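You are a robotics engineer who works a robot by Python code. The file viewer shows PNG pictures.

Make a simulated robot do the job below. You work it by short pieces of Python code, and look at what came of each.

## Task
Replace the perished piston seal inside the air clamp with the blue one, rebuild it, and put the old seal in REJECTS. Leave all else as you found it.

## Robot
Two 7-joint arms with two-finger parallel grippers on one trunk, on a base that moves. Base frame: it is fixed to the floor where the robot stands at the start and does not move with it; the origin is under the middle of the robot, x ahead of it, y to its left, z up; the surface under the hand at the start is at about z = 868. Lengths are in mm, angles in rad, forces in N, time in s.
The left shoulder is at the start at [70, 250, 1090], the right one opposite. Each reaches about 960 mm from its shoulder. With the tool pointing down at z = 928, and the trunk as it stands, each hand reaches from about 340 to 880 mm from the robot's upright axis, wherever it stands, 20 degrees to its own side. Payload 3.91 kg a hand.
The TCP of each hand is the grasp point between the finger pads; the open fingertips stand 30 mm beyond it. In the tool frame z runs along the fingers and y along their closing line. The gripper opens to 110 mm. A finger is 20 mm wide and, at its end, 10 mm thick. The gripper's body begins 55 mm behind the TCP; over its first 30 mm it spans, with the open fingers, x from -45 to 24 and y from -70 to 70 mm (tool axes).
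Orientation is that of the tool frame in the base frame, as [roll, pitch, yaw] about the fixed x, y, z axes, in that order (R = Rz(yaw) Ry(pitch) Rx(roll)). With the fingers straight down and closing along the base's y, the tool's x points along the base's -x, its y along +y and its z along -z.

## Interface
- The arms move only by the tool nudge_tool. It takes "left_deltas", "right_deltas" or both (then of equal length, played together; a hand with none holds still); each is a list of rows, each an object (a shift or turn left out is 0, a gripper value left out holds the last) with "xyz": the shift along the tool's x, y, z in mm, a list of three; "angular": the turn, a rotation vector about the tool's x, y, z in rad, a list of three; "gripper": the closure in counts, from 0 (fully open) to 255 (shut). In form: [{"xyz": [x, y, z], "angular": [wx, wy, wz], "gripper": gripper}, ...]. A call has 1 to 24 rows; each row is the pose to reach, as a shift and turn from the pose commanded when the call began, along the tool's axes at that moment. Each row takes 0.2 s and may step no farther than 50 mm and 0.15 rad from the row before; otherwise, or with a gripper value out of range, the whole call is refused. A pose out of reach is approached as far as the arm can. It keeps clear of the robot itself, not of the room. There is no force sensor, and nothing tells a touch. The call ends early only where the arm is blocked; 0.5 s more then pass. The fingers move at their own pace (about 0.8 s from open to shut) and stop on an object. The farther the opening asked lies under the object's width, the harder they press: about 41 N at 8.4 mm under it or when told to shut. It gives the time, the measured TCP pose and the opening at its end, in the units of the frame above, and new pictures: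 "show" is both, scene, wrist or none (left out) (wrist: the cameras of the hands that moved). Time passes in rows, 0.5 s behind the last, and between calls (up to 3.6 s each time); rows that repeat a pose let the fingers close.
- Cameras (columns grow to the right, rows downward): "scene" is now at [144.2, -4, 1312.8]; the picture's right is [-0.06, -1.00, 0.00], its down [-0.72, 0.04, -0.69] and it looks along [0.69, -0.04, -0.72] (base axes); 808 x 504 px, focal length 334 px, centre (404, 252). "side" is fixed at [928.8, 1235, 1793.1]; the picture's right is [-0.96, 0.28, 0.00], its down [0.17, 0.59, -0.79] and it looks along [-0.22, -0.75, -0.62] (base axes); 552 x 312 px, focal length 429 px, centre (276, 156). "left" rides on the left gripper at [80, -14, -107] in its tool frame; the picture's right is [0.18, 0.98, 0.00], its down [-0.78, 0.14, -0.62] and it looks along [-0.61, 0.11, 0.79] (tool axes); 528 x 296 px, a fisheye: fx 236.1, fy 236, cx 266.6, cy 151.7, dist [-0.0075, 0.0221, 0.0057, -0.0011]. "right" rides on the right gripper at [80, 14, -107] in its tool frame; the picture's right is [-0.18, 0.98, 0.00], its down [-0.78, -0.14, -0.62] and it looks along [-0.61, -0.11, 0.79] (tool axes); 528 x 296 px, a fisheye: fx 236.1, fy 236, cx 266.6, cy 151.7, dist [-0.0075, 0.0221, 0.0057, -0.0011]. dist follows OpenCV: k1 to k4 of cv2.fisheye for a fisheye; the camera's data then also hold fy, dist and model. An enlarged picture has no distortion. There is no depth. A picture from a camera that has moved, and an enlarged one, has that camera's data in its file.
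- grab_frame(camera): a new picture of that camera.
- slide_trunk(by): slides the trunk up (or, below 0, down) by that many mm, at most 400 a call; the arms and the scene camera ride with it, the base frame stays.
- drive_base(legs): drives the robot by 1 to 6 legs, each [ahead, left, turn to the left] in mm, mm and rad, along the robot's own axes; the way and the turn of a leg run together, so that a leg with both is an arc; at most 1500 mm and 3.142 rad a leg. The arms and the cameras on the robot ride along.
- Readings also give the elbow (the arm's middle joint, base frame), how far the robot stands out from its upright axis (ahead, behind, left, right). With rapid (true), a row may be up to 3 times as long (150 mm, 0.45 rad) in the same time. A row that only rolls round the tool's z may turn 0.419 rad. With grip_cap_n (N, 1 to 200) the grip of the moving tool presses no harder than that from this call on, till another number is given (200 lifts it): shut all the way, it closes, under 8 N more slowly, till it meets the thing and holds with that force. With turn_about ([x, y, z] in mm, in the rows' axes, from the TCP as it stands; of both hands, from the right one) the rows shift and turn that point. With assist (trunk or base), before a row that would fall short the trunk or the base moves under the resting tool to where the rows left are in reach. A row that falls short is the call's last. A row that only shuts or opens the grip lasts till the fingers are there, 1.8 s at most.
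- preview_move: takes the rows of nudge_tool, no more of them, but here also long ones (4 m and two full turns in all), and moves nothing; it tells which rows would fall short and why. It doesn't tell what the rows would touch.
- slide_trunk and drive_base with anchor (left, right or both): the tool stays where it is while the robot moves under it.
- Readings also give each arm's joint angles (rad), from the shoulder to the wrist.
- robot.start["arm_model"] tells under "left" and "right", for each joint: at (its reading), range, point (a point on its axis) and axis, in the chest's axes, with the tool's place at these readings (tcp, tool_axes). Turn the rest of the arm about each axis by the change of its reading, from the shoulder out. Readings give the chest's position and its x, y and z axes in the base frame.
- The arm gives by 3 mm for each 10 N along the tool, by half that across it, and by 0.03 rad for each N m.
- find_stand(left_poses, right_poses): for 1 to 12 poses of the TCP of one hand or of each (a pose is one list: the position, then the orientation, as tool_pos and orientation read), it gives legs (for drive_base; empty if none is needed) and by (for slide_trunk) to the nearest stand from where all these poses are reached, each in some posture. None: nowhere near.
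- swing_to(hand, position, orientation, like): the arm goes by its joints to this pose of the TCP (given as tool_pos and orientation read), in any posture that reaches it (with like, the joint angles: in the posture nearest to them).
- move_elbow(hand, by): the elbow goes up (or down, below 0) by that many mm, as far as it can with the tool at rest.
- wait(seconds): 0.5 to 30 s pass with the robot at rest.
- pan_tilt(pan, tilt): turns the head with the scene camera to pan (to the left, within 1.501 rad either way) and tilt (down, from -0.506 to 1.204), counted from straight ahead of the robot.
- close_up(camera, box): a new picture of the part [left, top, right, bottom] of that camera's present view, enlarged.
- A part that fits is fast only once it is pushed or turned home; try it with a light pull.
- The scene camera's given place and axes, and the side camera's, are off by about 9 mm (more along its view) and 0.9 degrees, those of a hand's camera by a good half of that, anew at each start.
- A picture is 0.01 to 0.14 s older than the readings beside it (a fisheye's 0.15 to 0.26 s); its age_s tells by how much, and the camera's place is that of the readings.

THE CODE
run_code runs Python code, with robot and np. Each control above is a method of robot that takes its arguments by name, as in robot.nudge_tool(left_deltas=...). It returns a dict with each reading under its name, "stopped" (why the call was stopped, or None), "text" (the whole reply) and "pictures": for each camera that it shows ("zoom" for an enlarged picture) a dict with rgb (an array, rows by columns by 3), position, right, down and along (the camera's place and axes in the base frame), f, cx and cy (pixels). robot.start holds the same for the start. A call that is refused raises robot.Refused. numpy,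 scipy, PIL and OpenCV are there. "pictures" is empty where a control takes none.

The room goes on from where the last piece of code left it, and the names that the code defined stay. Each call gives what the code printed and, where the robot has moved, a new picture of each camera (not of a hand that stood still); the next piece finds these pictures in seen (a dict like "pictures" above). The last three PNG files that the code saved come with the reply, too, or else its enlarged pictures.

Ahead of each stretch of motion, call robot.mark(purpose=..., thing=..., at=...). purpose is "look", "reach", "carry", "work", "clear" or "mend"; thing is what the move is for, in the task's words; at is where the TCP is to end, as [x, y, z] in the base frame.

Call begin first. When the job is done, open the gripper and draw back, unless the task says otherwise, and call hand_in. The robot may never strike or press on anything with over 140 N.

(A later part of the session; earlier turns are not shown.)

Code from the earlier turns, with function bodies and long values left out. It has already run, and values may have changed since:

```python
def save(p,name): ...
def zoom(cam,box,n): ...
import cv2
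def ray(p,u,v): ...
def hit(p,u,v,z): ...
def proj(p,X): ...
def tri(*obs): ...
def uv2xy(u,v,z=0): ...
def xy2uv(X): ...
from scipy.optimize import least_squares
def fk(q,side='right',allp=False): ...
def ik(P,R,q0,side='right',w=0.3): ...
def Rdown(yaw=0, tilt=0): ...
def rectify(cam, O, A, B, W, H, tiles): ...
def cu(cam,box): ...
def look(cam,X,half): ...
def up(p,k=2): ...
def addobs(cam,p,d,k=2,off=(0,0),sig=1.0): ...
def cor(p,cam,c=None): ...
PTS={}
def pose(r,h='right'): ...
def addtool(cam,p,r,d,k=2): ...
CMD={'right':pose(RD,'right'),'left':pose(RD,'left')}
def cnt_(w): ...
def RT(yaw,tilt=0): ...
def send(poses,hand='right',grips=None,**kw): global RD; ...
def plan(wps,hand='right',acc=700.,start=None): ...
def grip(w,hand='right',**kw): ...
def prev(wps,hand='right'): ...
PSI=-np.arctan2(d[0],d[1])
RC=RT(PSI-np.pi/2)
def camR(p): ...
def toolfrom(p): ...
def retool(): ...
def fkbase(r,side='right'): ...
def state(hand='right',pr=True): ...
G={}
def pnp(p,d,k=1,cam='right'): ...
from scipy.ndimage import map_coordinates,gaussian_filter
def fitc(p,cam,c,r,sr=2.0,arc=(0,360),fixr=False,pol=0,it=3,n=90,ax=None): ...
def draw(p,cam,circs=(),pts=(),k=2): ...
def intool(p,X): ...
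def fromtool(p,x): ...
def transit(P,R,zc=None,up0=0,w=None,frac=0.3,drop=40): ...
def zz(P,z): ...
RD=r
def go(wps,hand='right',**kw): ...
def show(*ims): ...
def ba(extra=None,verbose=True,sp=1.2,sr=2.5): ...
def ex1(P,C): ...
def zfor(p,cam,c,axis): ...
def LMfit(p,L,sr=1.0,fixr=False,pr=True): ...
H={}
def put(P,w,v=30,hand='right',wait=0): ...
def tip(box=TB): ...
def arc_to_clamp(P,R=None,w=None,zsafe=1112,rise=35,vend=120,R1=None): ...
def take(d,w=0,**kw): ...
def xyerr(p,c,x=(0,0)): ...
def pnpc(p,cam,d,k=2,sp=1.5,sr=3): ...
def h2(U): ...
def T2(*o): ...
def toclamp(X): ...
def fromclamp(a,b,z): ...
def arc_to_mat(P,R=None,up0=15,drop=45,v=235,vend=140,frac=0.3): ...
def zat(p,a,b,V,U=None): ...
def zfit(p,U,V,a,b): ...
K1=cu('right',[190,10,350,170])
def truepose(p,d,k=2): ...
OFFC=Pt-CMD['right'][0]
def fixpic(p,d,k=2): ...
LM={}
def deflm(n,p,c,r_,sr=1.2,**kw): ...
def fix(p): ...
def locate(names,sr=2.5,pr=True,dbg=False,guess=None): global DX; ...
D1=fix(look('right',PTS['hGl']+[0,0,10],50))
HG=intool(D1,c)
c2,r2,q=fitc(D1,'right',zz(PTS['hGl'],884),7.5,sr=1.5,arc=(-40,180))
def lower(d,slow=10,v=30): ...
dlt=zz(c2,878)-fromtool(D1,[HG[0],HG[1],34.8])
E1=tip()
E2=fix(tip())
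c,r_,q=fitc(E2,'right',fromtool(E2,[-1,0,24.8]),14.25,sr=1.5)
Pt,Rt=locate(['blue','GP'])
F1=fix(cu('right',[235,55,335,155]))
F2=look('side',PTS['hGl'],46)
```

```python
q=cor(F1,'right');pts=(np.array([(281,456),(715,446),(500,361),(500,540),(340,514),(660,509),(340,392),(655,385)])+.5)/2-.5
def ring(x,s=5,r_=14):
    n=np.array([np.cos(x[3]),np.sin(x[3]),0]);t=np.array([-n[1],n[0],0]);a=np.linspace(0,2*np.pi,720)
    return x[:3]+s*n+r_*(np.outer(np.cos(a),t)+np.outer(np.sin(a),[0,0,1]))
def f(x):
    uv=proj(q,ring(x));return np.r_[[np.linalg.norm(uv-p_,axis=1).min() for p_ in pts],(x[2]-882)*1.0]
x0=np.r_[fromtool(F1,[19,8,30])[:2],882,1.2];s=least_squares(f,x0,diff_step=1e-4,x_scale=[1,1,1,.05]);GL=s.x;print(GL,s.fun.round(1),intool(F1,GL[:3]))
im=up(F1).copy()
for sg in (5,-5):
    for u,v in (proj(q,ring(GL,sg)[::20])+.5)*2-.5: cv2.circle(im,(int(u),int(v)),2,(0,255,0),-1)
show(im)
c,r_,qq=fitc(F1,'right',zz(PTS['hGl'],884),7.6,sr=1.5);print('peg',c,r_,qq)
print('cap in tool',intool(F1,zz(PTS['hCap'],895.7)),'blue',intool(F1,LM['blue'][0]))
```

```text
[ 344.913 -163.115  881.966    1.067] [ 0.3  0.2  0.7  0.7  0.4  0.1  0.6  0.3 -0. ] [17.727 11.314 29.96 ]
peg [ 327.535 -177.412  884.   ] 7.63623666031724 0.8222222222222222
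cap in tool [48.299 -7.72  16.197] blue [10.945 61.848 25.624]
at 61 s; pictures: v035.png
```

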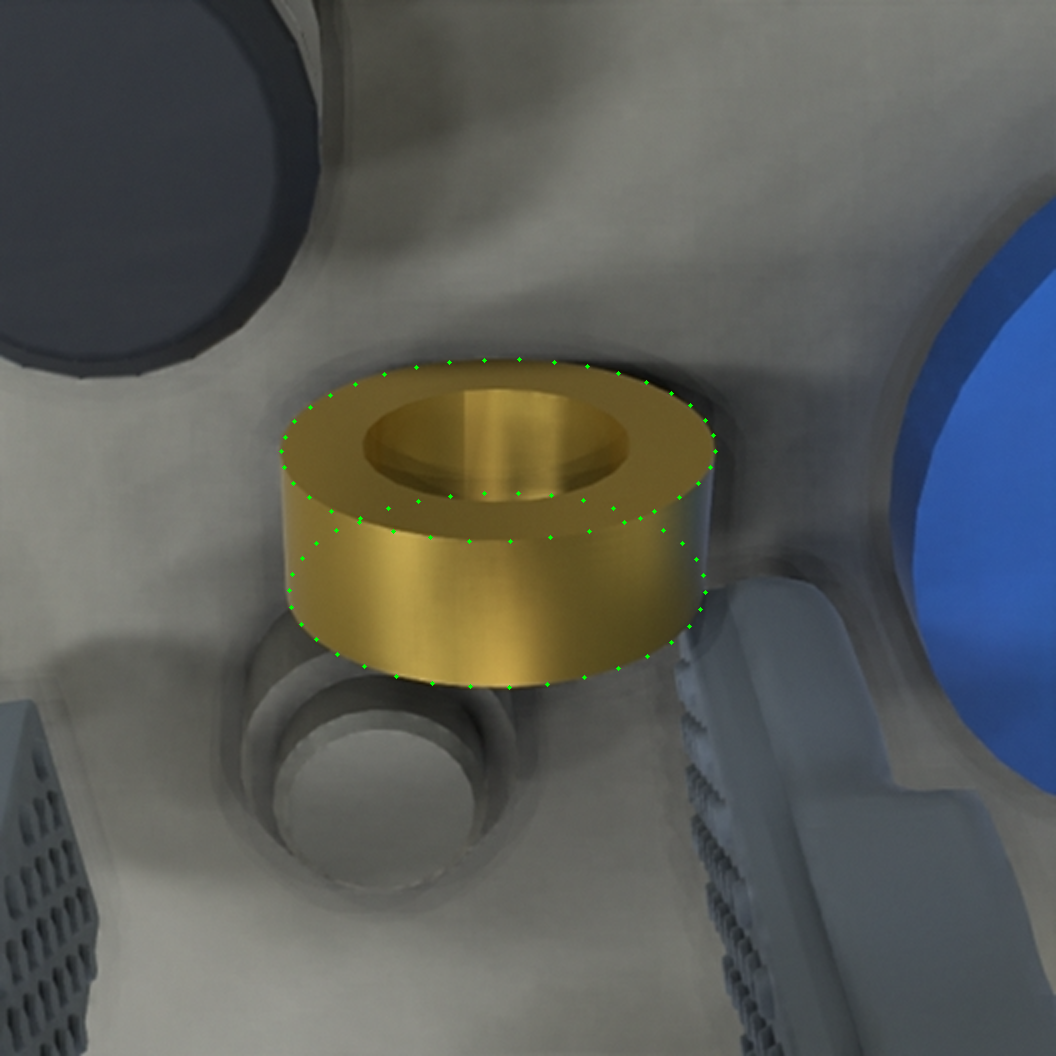

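```python
OFFM=np.array([1.8,1.2,1.7])
Rg=RT(GL[3]-np.pi,np.radians(10));Pg=GL[:3]-Rg@np.array([0.5,1.0,26.])
robot.mark(purpose="mend",thing="brass gland (pick it up from its rim)",at=list(Pg))
A=CMD['right'][0]
go([dict(P=A+[0,0,24],b=6,v=100),dict(P=Pg-OFFM+[0,0,26],R=Rg,b=6,v=100,w=34),dict(P=Pg-OFFM+[0,0,11.5],v=60)])
Pt,Rt=locate(['blue','GP']);F1=fix(cu('right',[225,60,335,170]))
print('gland in tool at grip height',intool(F1,GL[:3]+[0,0,Pt[2]-Pg[2]]))
im=up(F1).copy()
for u,v in (proj(cor(F1,'right'),ring(GL,5)[::20])+.5)*2-.5: cv2.circle(im,(int(u),int(v)),2,(0,255,0),-1)
show(im)
```

```text
t 62.4 rows 7 meas [ 345.7 -159.8  916.2] m-c [ 1.5  0.5 -1.3] rot mrad [3. 0. 4.] w 33.8 q [ 1.07  1.68 -2.06  1.85 -2.08  0.74 -0.71] 
   true [ 346.16 -158.76  919.16] true-cmd [1.98 1.55 1.71] rot [3.6 1.8 4.1] {'blue': 0.92, 'GP': 0.98} res [ 0.01 -0.08 -0.02  0.08]
gland in tool at grip height [ 0.043  1.076 26.067]
at 62 s; pictures: scene, right, side, v036.png
```

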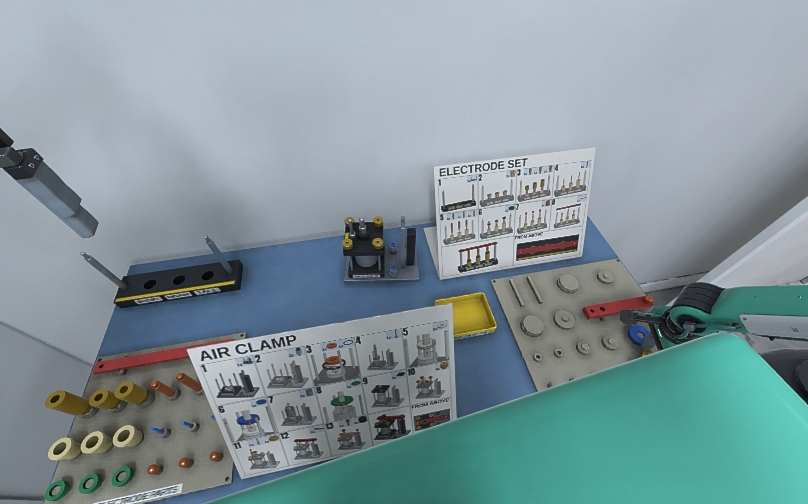

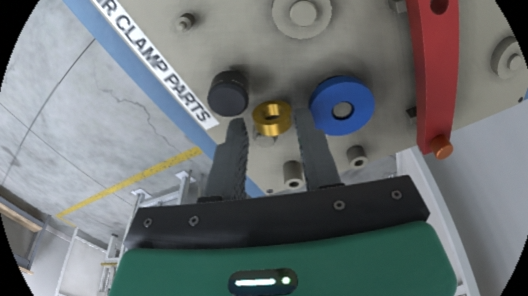

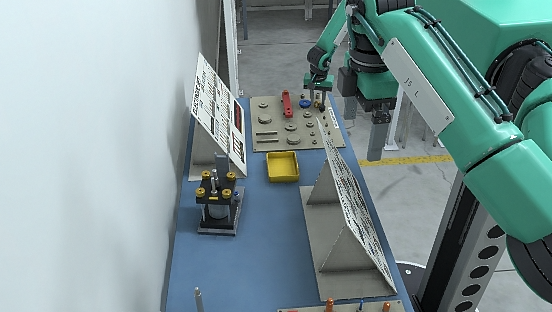

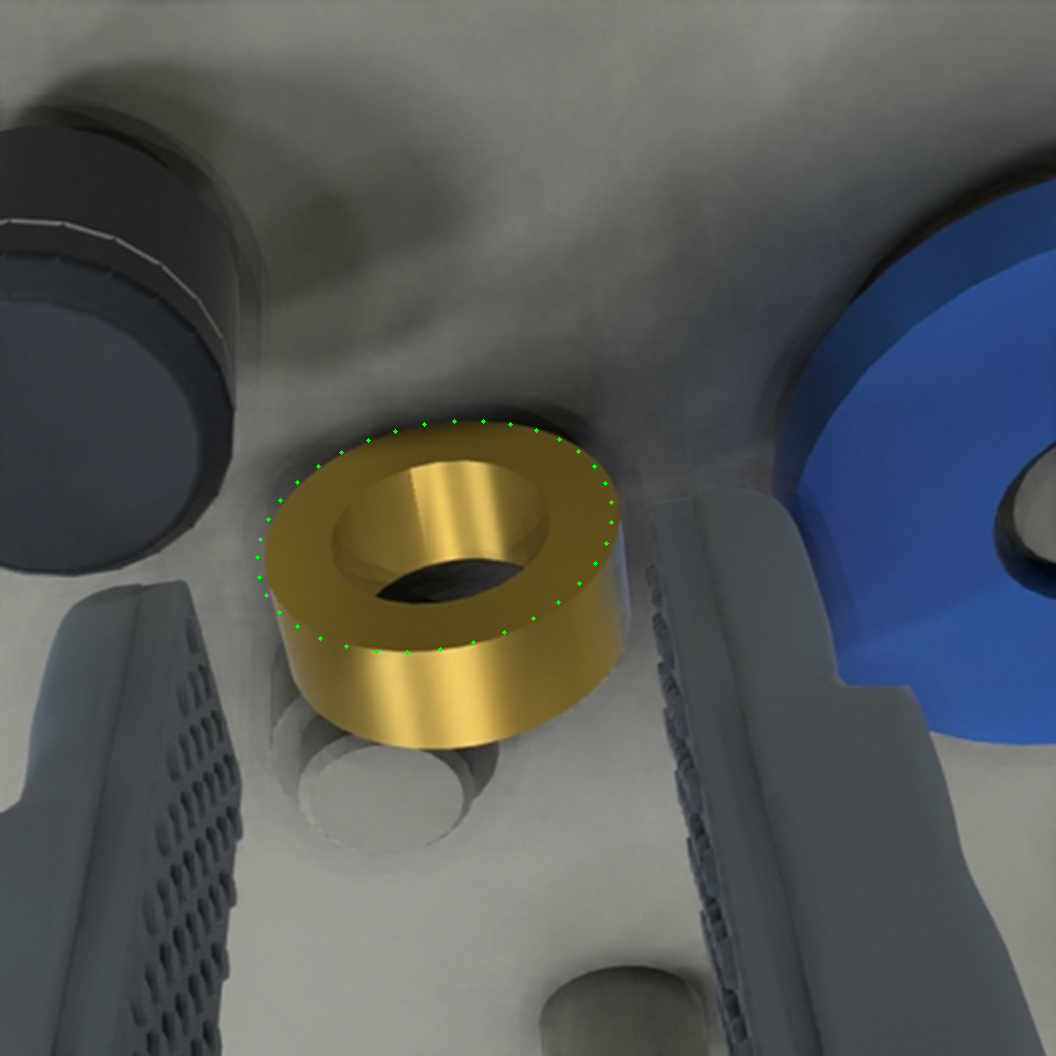

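```python
def shut(P=None,v=40,w=0):
    ps=[] if P is None else plan([dict(P=P,v=v)])[0]
    last=ps[-1] if ps else CMD['right']
    return send(ps+[last,last],'right',[None]*len(ps)+[cnt_(w)]*2)
shut(CMD['right'][0]+[-0.1,-0.2,-11.6],v=35)
Pt,Rt=locate(['blue','GP']);F1=fix(tip());show(up(F1))
```

```text
t 64.0 rows 5 meas [ 344.9 -160.7  905.9] m-c [ 0.8 -0.2  0. ] rot mrad [4. 2. 3.] w 26.0 q [ 1.06  1.65 -2.07  1.82 -2.09  0.71 -0.7 ] 
   true [ 346.33 -159.54  907.5 ] true-cmd [2.25 0.97 1.64] rot [5.1 2.7 5.2] {'blue': 0.95, 'GP': 0.97} res [ 0.06 -0.09 -0.05  0.09]
at 64 s; pictures: scene, right, side, v037.png
```

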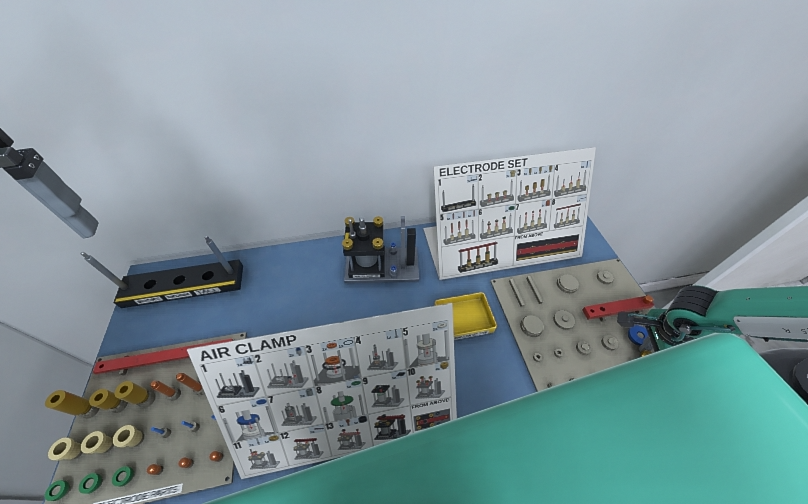

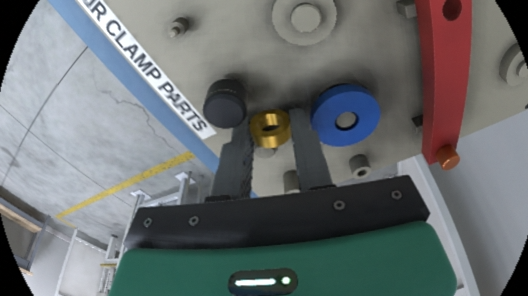

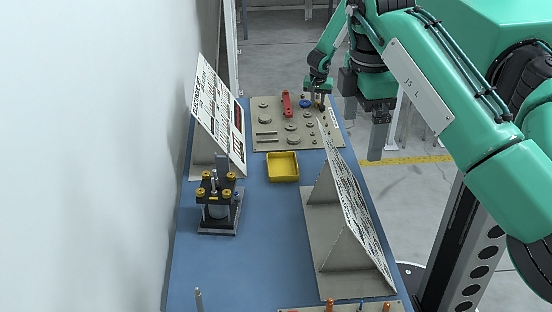

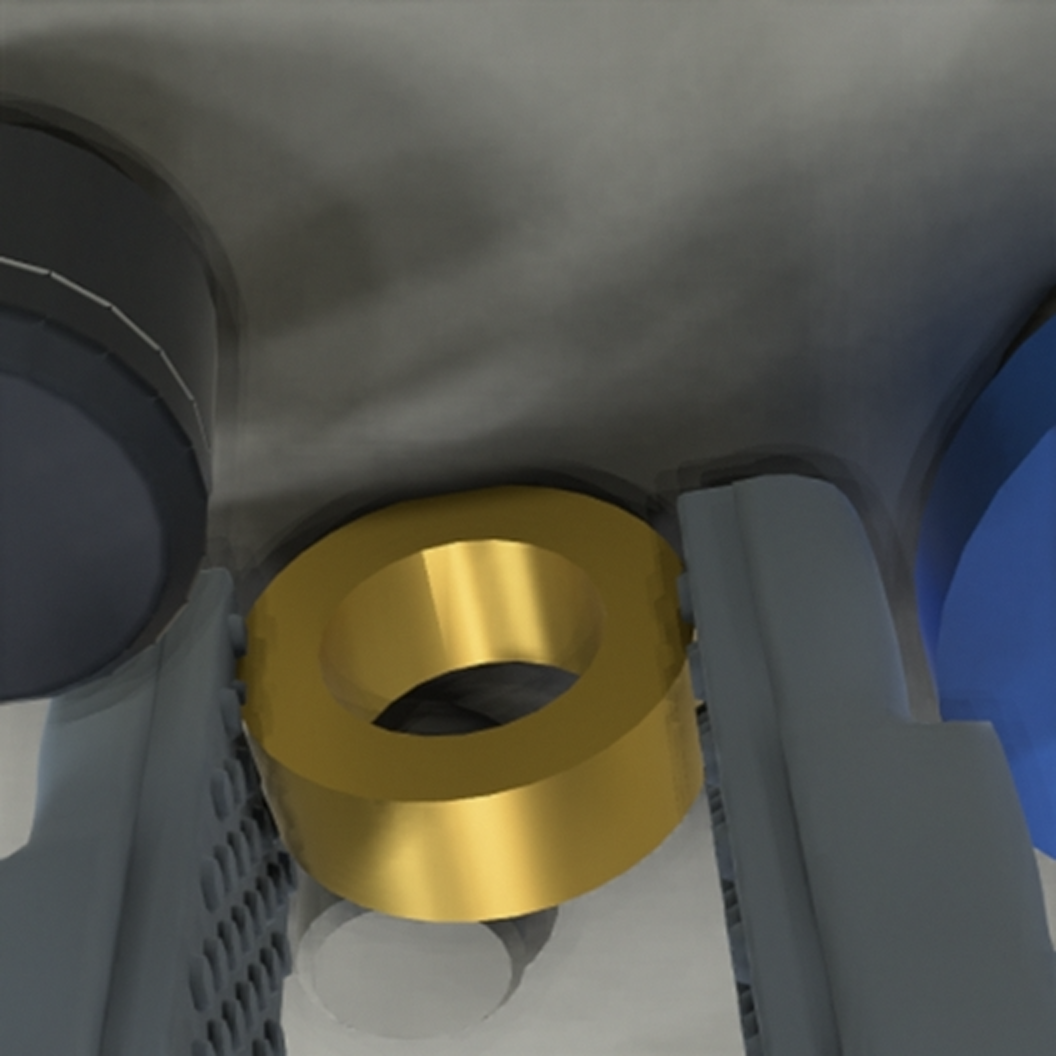

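```python
print(GL[:3],intool(F1,GL[:3]))
xg=np.array([0.,0,25.8]);Rl=RT(PSI-np.pi/2,np.radians(-50));spot=uv2xy(440,262,862+11.3)
Pl=spot-Rl@xg
robot.mark(purpose="mend",thing="brass gland (lay it flat on the table, top face up)",at=list(Pl))
A=CMD['right'][0]
go([dict(P=A+[0,0,75],b=35,v=150),dict(P=Pl-OFFM+[0,0,80],R=Rl,b=55),dict(P=Pl-OFFM+[0,0,7],v=110)]);state()
F2=look('side',spot,46);F3=cu('right',[190,10,350,170])
show(up(F2));show(up(F3))
```

```text
[ 344.913 -163.115  881.966] [ 0.594  0.588 25.81 ]
t 67.1 rows 13 meas [476.2 145.8 894.5] m-c [ 0.5 -0.  -0.7] rot mrad [-2. -3.  1.] w 26.0 q [ 0.75  1.31 -1.84  1.87 -0.26  0.31 -2.32] 
   cam-tool [477.1 145.1 896.2] cam-c [ 1.3 -0.8  1. ] rot [-1. -5.  2.]
at 67 s; pictures: scene, right, side, v038.png, v039.png
```

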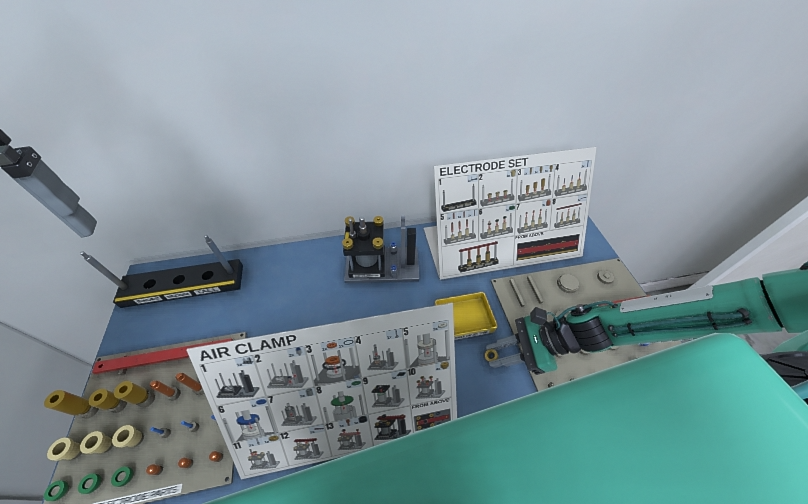

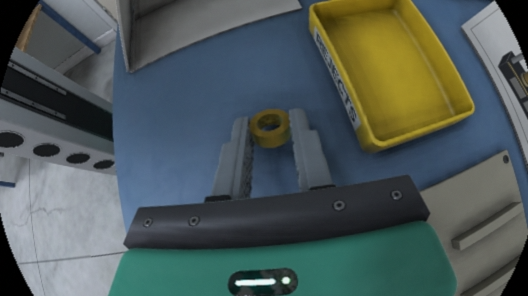

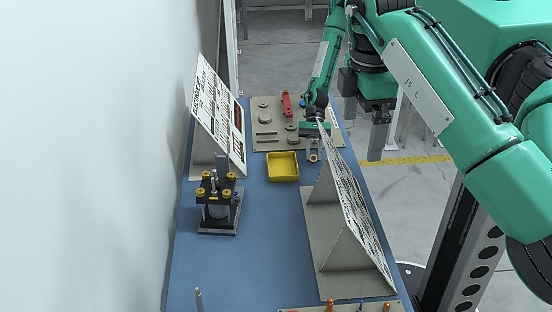

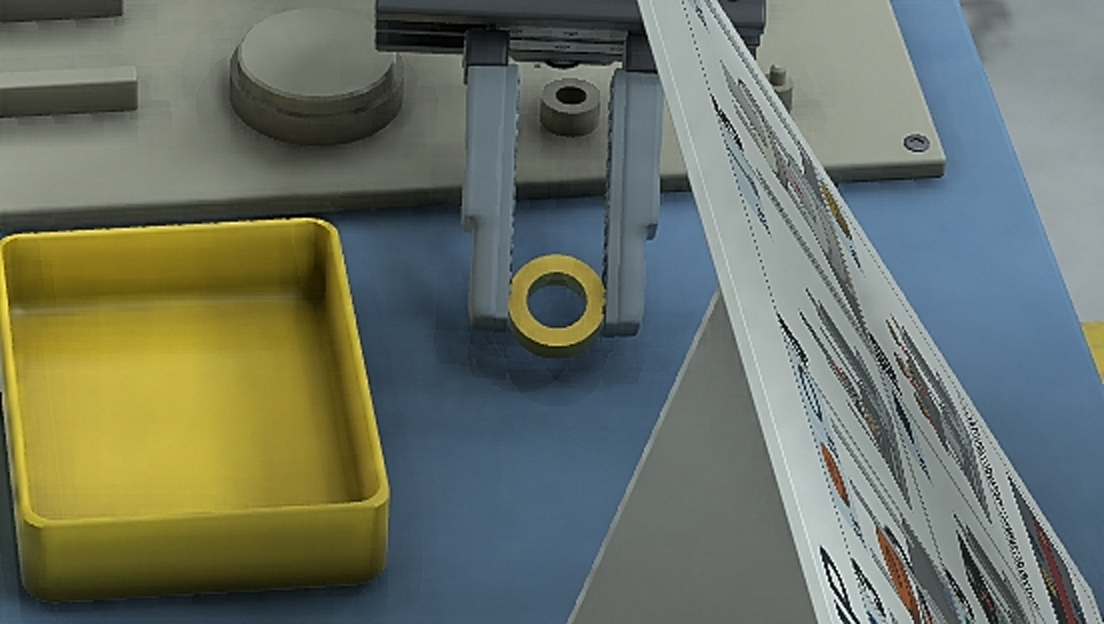

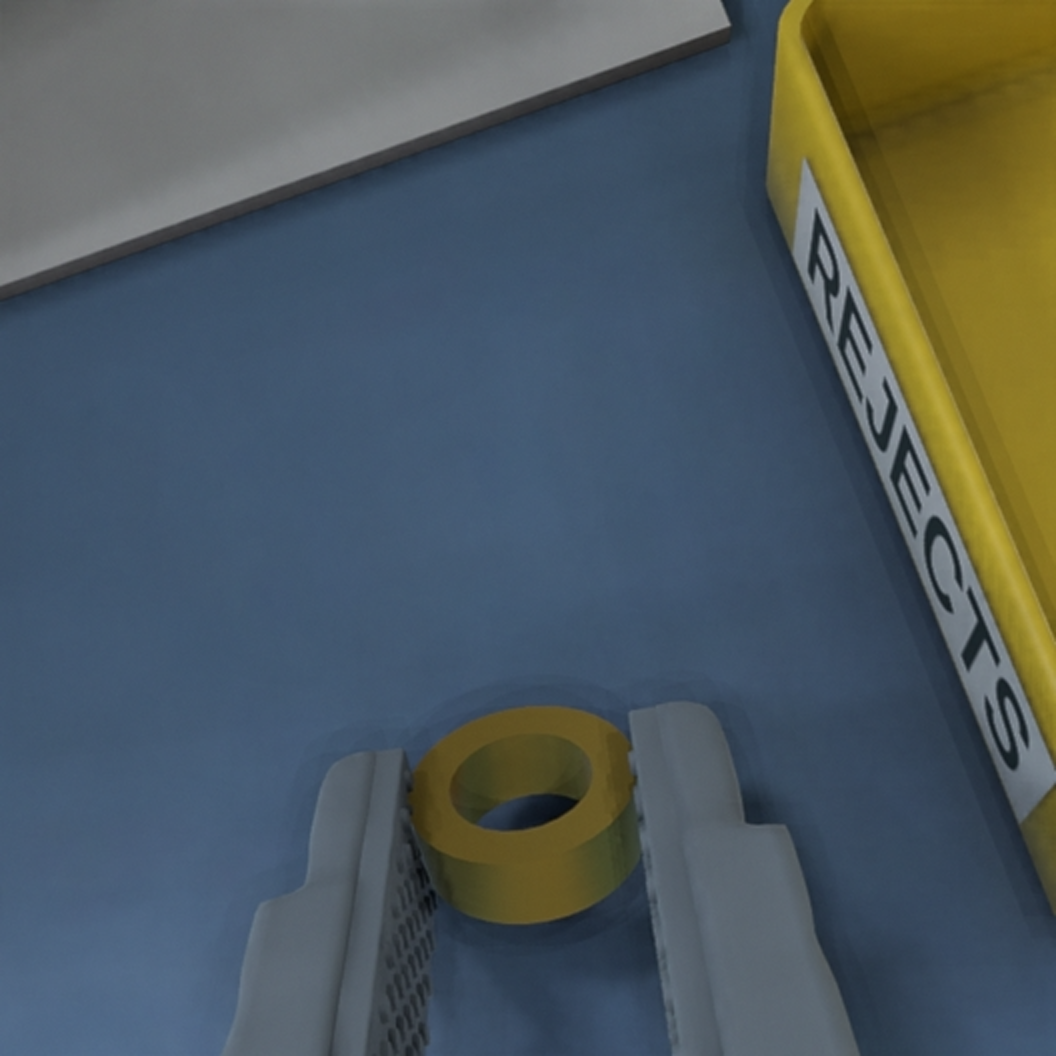

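```python
put(CMD['right'][0]+[0,0,-5.3],42,v=25)
robot.mark(purpose="clear",thing="brass gland",at=list(CMD['right'][0]))
F2=look('side',spot,46);F4=look('scene',spot,67);F3=tip()
show(up(F2));show(F4['rgb'],F3['rgb'])
```

```text
t 68.4 rows 3 meas [476.1 147.6 889.6] m-c [ 0.4  1.8 -0.3] rot mrad [-2. -3.  1.] w 42.3 q [ 0.73  1.3  -1.83  1.85 -0.25  0.31 -2.33]
at 68 s; pictures: scene, right, side, v040.png, v041.png
```

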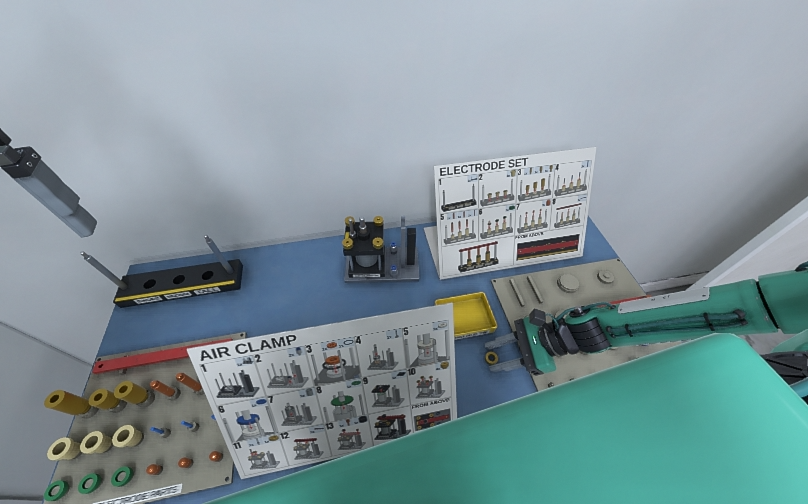

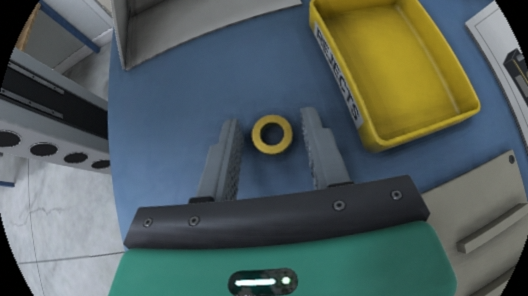

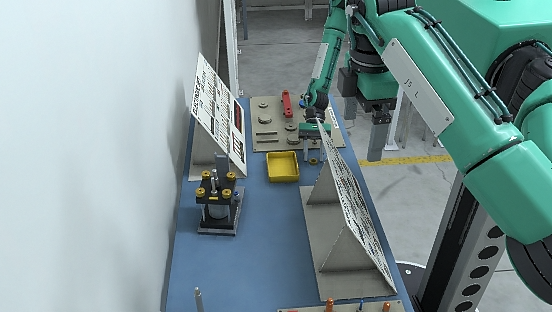

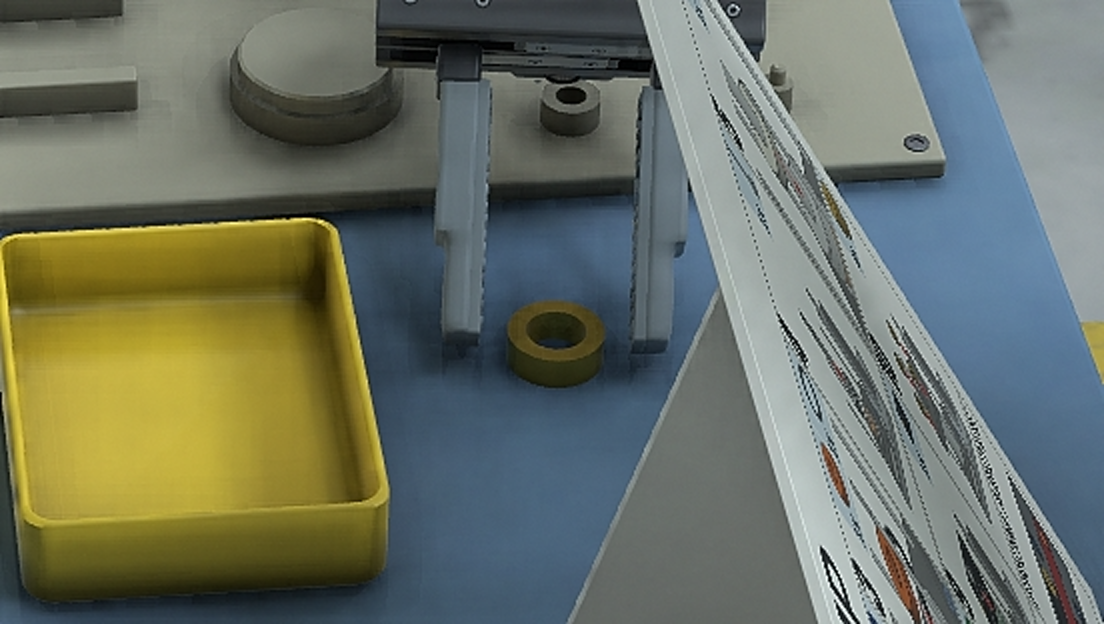

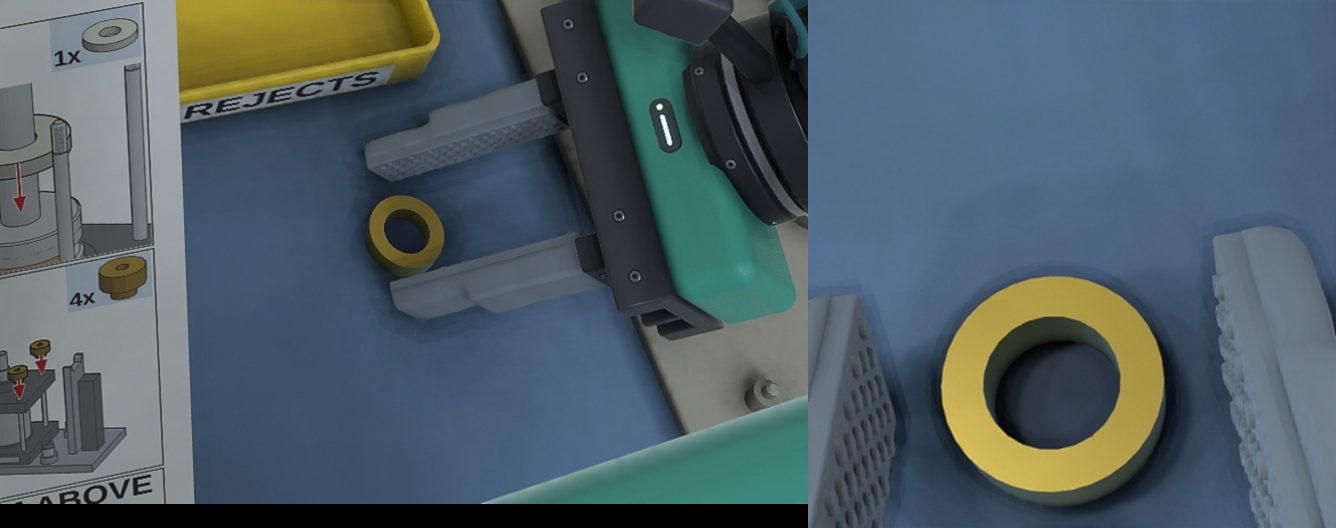

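```python
X,e=tri((cor(F2,'side'),h2(556),h2(328)),(cor(F4,'scene'),405,229),(cor(F3,'right'),245,384));print(X,e)
c,r_,q=fitc(F3,'right',X,14,sr=1.5);print(c,r_,q);PTS['gland']=X
K1f=fixpic(K1,dict(nFL=(141,568),nBL=(804,450),gp=(468,775),rod=(524,1031),tFL=(49,425),tBL=(873,264),tbFL=(87,381),bFL=(167,182)))
a1=[deflm('nFL',K1f,PTS['nFL'],3.6,sr=.7),deflm('nBL',K1f,PTS['nBL'],3.6,sr=.7),deflm('gp',K1f,PTS['gp']-[0,0,1.8],4,sr=.5)]
show(draw(K1f,'right',a1))
tgt=zz(PTS['nFR'],1029.5)
robot.mark(purpose="reach",thing="front right nut",at=list(tgt))
A=CMD['right'][0];P=tgt-OFFC
go([dict(P=A+[0,-10,70],b=40,v=170),dict(P=uv2xy(610,330,1085),R=RC,b=90,w=38),dict(P=zz(P,1088),b=25),dict(P=P,v=80)]);state()
E0=tip();c,r_,q=fitc(E0,'right',PTS['nFR'],3.6,sr=2.0);print(intool(E0,c),r_,q)
show(draw(E0,'right',[(c,r_)]))
```

```text
[481.911 161.347 870.945] [0.22, 1.34, 1.22]
[480.636 161.347 870.945] 13.73252042471411 1.0
pnp [ 0.1 -0.3 -1.1  2.1 -2.1  0.1] rms px 0.48
nFL [ 818.86  382.94 1009.49] 3.66 0.64 [-0.18  0.06  0.  ]
nBL [ 886.33  357.02 1009.46] 3.37 1.0 [-0.22 -0.01  0.  ]
gp [ 849.07  360.77 1046.58] 4.06 1.0 [-0.2 -0.4  0. ]
t 72.7 rows 16 meas [ 791.7  317.2 1028.8] m-c [-0.2  2.1  1.1] rot mrad [-3.  1.  3.] w 38.1 q [ 1.5   0.42 -1.96  1.47 -1.6   1.15 -0.25] 
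   cam-tool [ 792.4  316.2 1029.2] cam-c [0.4 1.  1.6] rot [-1. -1.  2.]
[-1.369  1.818 19.807] 3.7135776225831356 0.8333333333333334
at 73 s; pictures: scene, right, side, v042.png, v043.png
```

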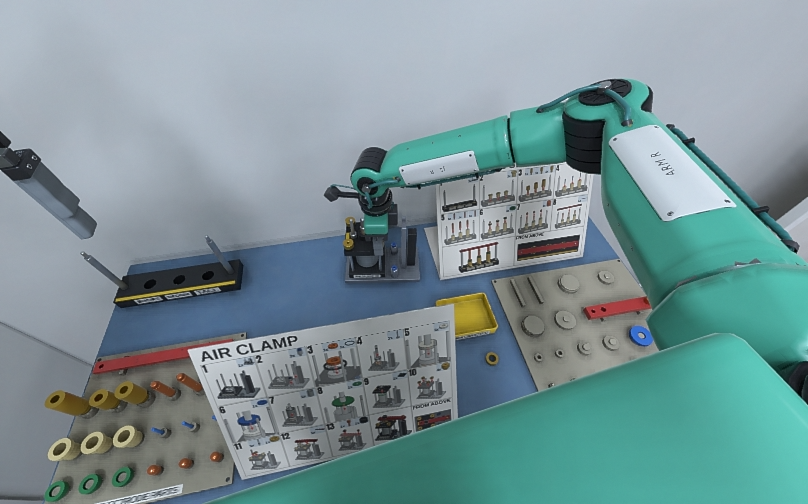

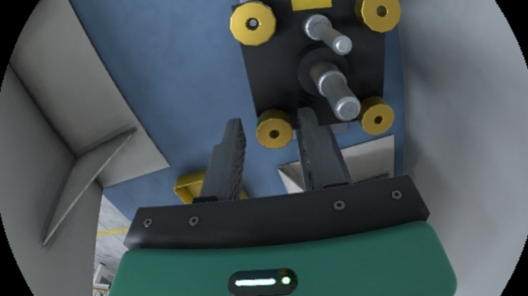

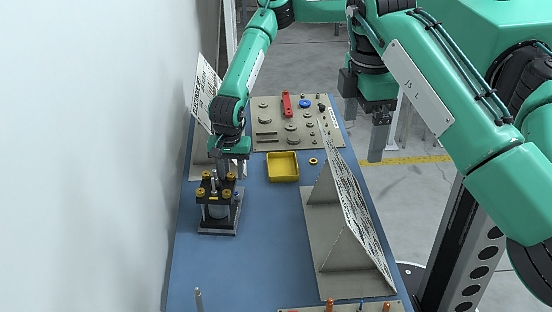

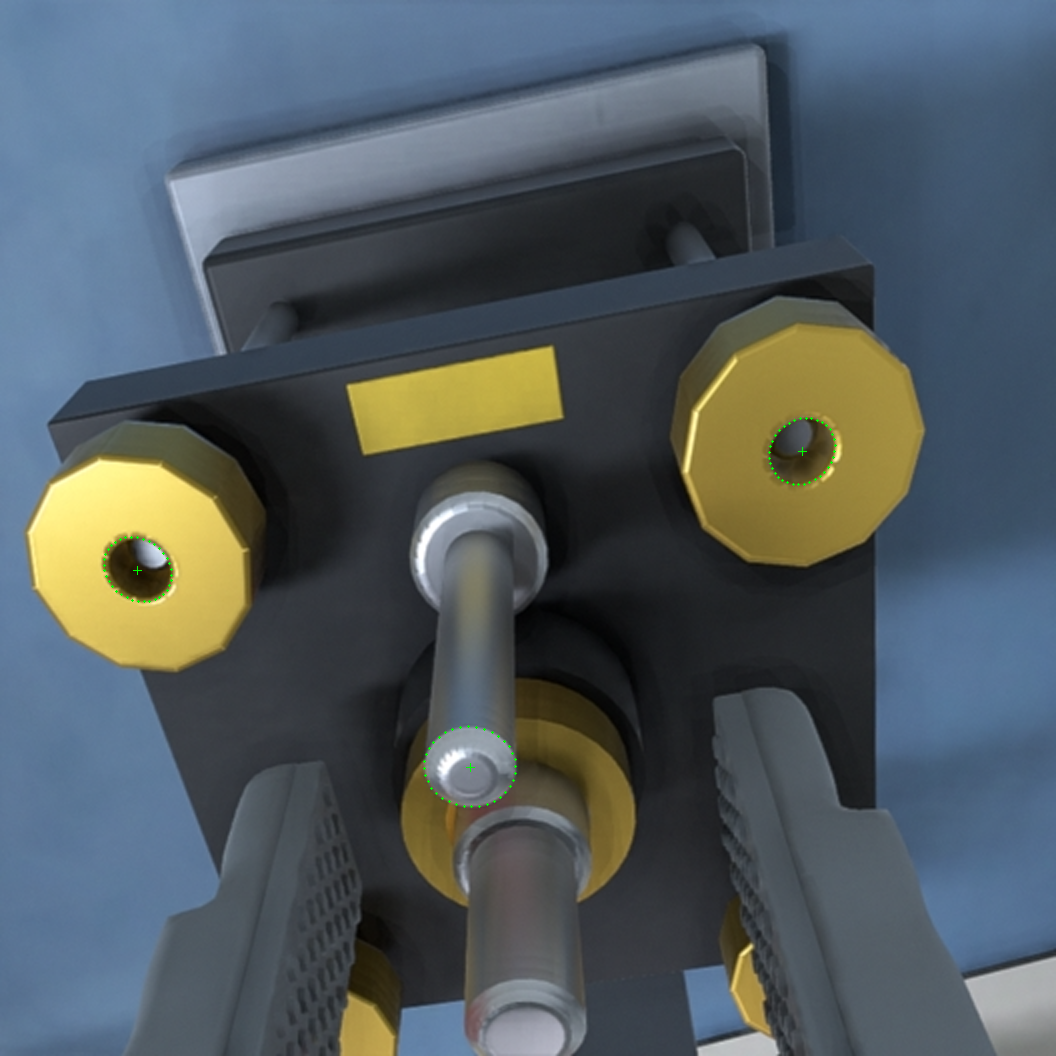

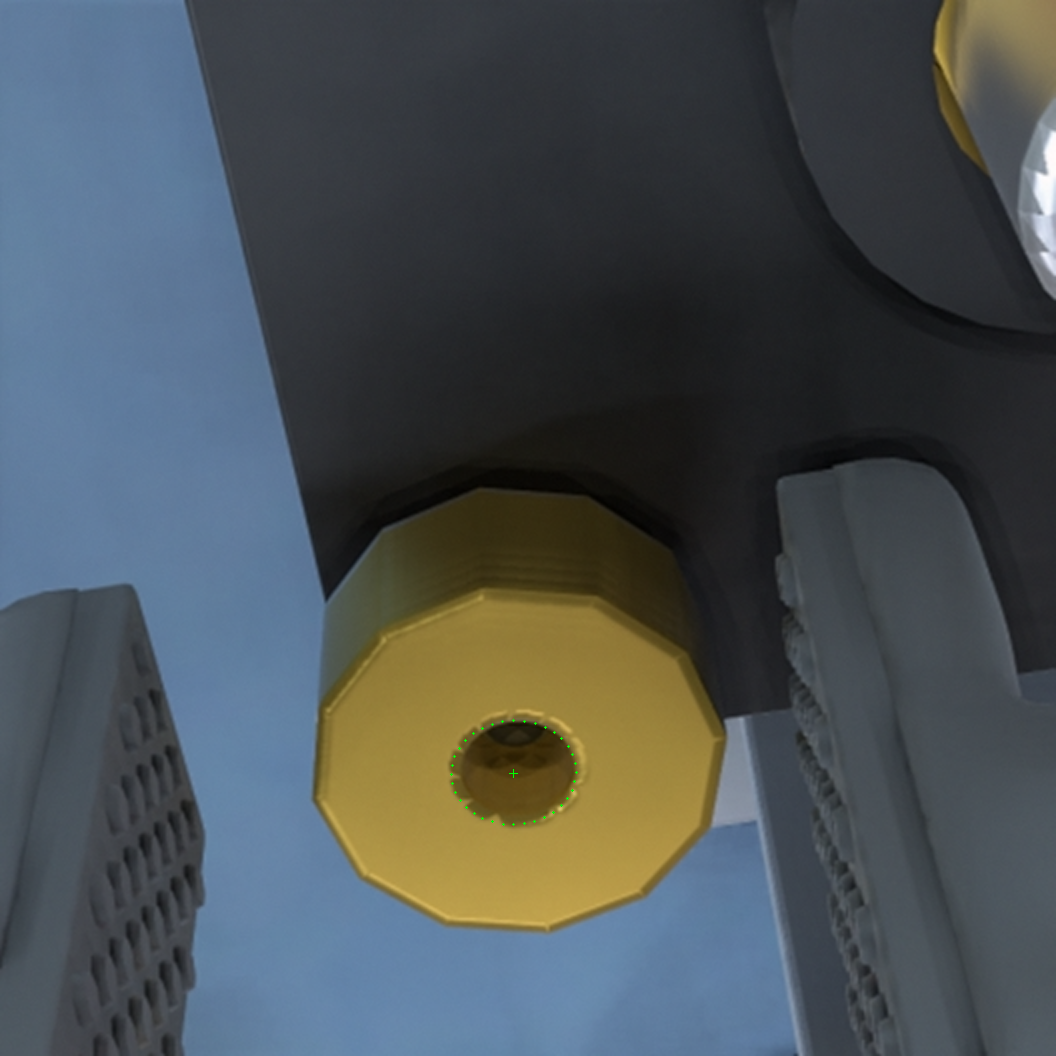

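```python
def fitnut(p,c,ap=12.4,sr=1.6,fixr=False,dbg=False):
    q=cor(p,'right');rgb=gaussian_filter(p['rgb'].astype(float),(1,1,0));c=np.array(c,float);ph=0.
    a=np.radians(np.arange(0,360,2.5));D=np.stack([np.cos(a),np.sin(a),0*a],1)
    def rad(th,ap,ph): return ap/np.cos((th-ph)%(np.pi/6)-np.pi/12)
    for k in range(3):
        t=np.arange(-sr,sr+1e-6,0.04);r0=rad(a,ap,ph) if k else np.full(len(a),ap+.15)
        X=c+D[:,None]*(r0[:,None]+t[None,:])[...,None];uv=proj(q,X.reshape(-1,3)).reshape(len(a),len(t),2)
        v=np.stack([map_coordinates(rgb[...,j],[uv[...,1],uv[...,0]],order=1,mode='nearest') for j in range(3)],-1)
        g=np.maximum(-np.gradient(v[...,0]-v[...,2],axis=1),0);E=X[np.arange(len(a)),g.argmax(1)]
        def f(x):
            d=E[:,:2]-x[:2];return np.linalg.norm(d,axis=1)-rad(np.arctan2(d[:,1],d[:,0]),ap if fixr else x[2],x[3])
        s=min((least_squares(f,[c[0],c[1],ap,p0],loss='cauchy',f_scale=0.12) for p0 in ([ph] if k else np.radians([0,10,20]))),key=lambda s:s.cost)
        c[:2]=s.x[:2];ap=ap if fixr else s.x[2];ph=s.x[3];sr=max(sr*.5,.5)
    return c,ap,ph%(np.pi/6),float(np.mean(np.abs(s.fun)<.2))
c,ap,ph,q=fitnut(E0,c);print(intool(E0,c),ap,np.degrees(ph),q)
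for n in('nFL','nBL'):
    c_,ap_,ph_,q=fitnut(K1f,PTS[n]);print(n,c_-PTS[n],ap_,np.degrees(ph_),q)
P,R=CMD['right'];shut(P+xyerr(E0,c));G['nFR']=CMD['right'];state()
E1=tip();c,ap,ph,q=fitnut(E1,fromtool(E1,[0,0,19.8]));print(intool(E1,c),ap,np.degrees(ph),q)
robot.mark(purpose="work",thing="front right nut (pull it off its tie rod)",at=list(zz(PTS['nFR'],1036)))
go([dict(P=G['nFR'][0]+[0,0,6],v=20)]);state()
E2=tip();c,ap,ph,q=fitnut(E2,fromtool(E2,[0,0,19.8]));print(intool(E2,c),ap,np.degrees(ph),q)
E3=look('side',PTS['nFR'],46)
show(E1['rgb'],E2['rgb']);show(up(E3))
```

```text
[-1.04   2.136 19.807] 12.075258509848803 8.88349679566266 1.0
nFL [0.117 0.109 0.   ] 11.997679880223995 8.88412716518427 0.8263888888888888
nBL [-0.262  0.065  0.   ] 12.09180393388824 8.977831169456914 1.0
t 73.8 rows 3 meas [ 792.6  316.2 1028. ] m-c [-1.   2.8  0.3] rot mrad [-3.  1.  3.] w 24.0 q [ 1.5   0.42 -1.96  1.46 -1.6   1.15 -0.25] 
   cam-tool [ 793.5  315.4 1027.9] cam-c [-0.1  2.   0.2] rot [-1. -1.  2.]
[ 0.21  -0.049 19.8  ] 12.038085170024521 8.788839917379134 0.9236111111111112
t 74.7 rows 3 meas [ 792.6  316.2 1028.1] m-c [-1.   2.8 -5.6] rot mrad [-3.  2.  3.] w 24.0 q [ 1.5   0.42 -1.96  1.47 -1.6   1.15 -0.25] 
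   cam-tool [ 793.4  315.4 1027.9] cam-c [-0.1  2.  -5.8] rot [-1. -1.  2.]
[ 0.212 -0.054 19.8  ] 12.034848414757585 8.796278772374329 0.9097222222222222
at 75 s; pictures: scene, right, side, v044.png, v045.png
```

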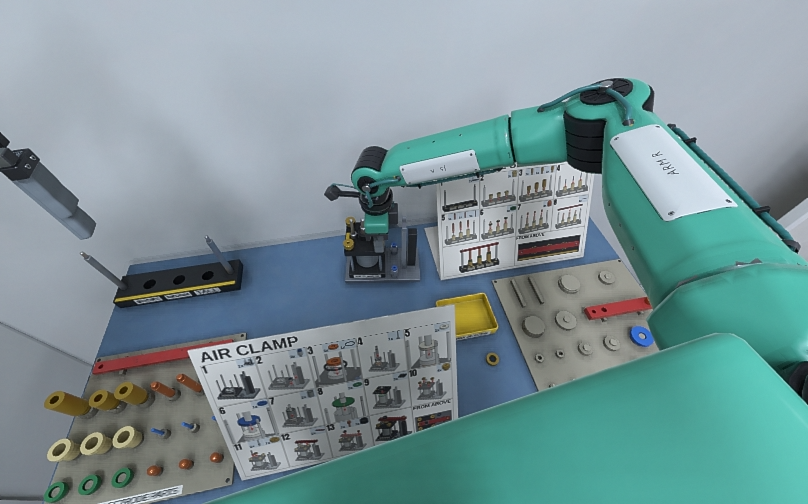

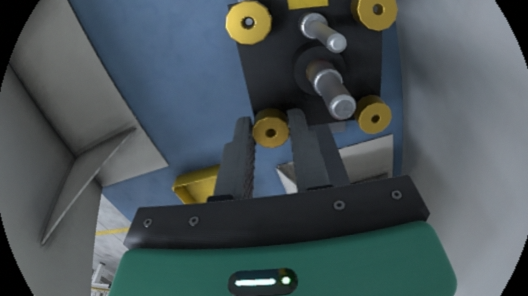

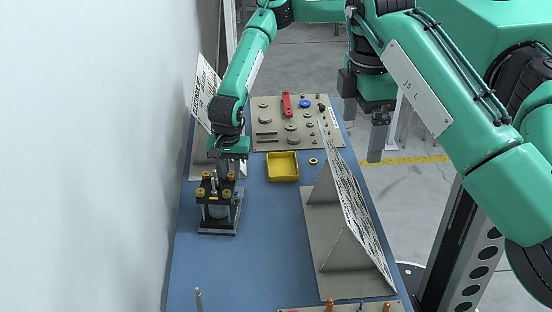

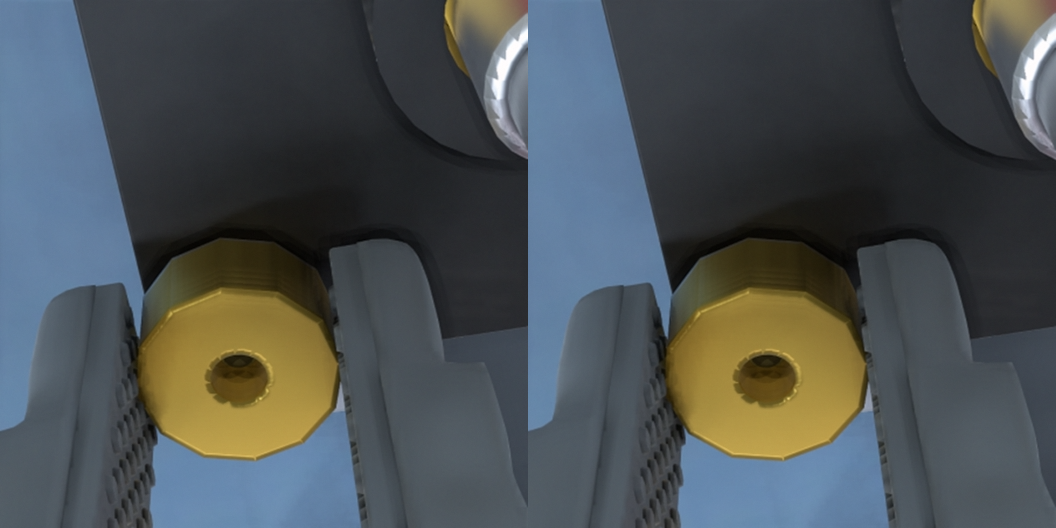

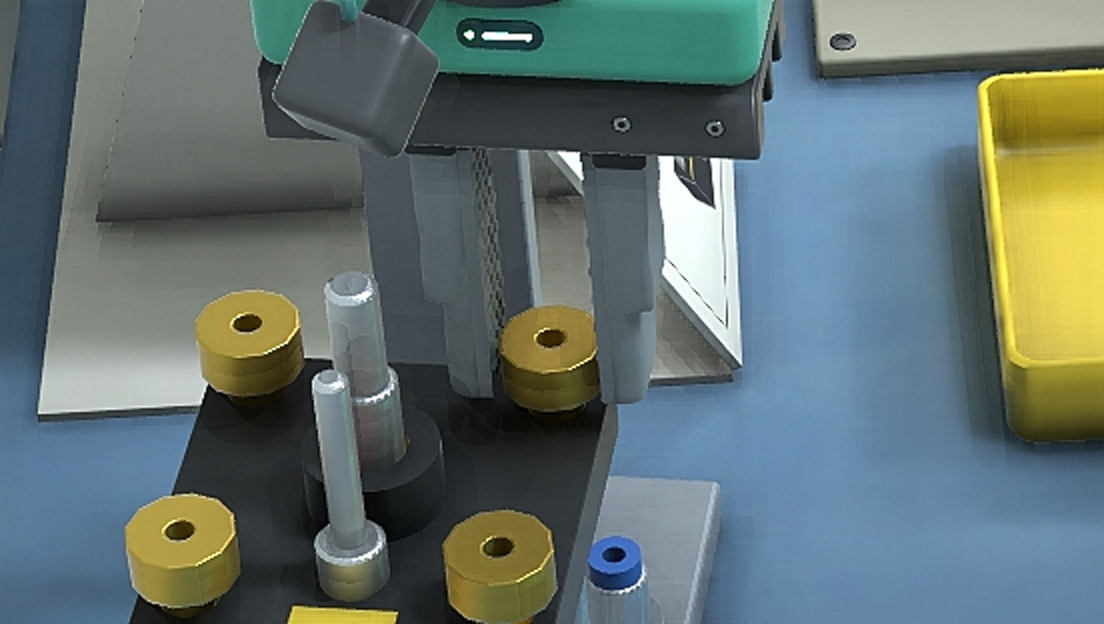

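```python
Q1=cu('scene',[350,345,485,430]);Q2=cu('scene',[300,320,435,405])
show(up(Q1));show(up(Q2))
```

```text
at 75 s; pictures: v046.png, v047.png
```

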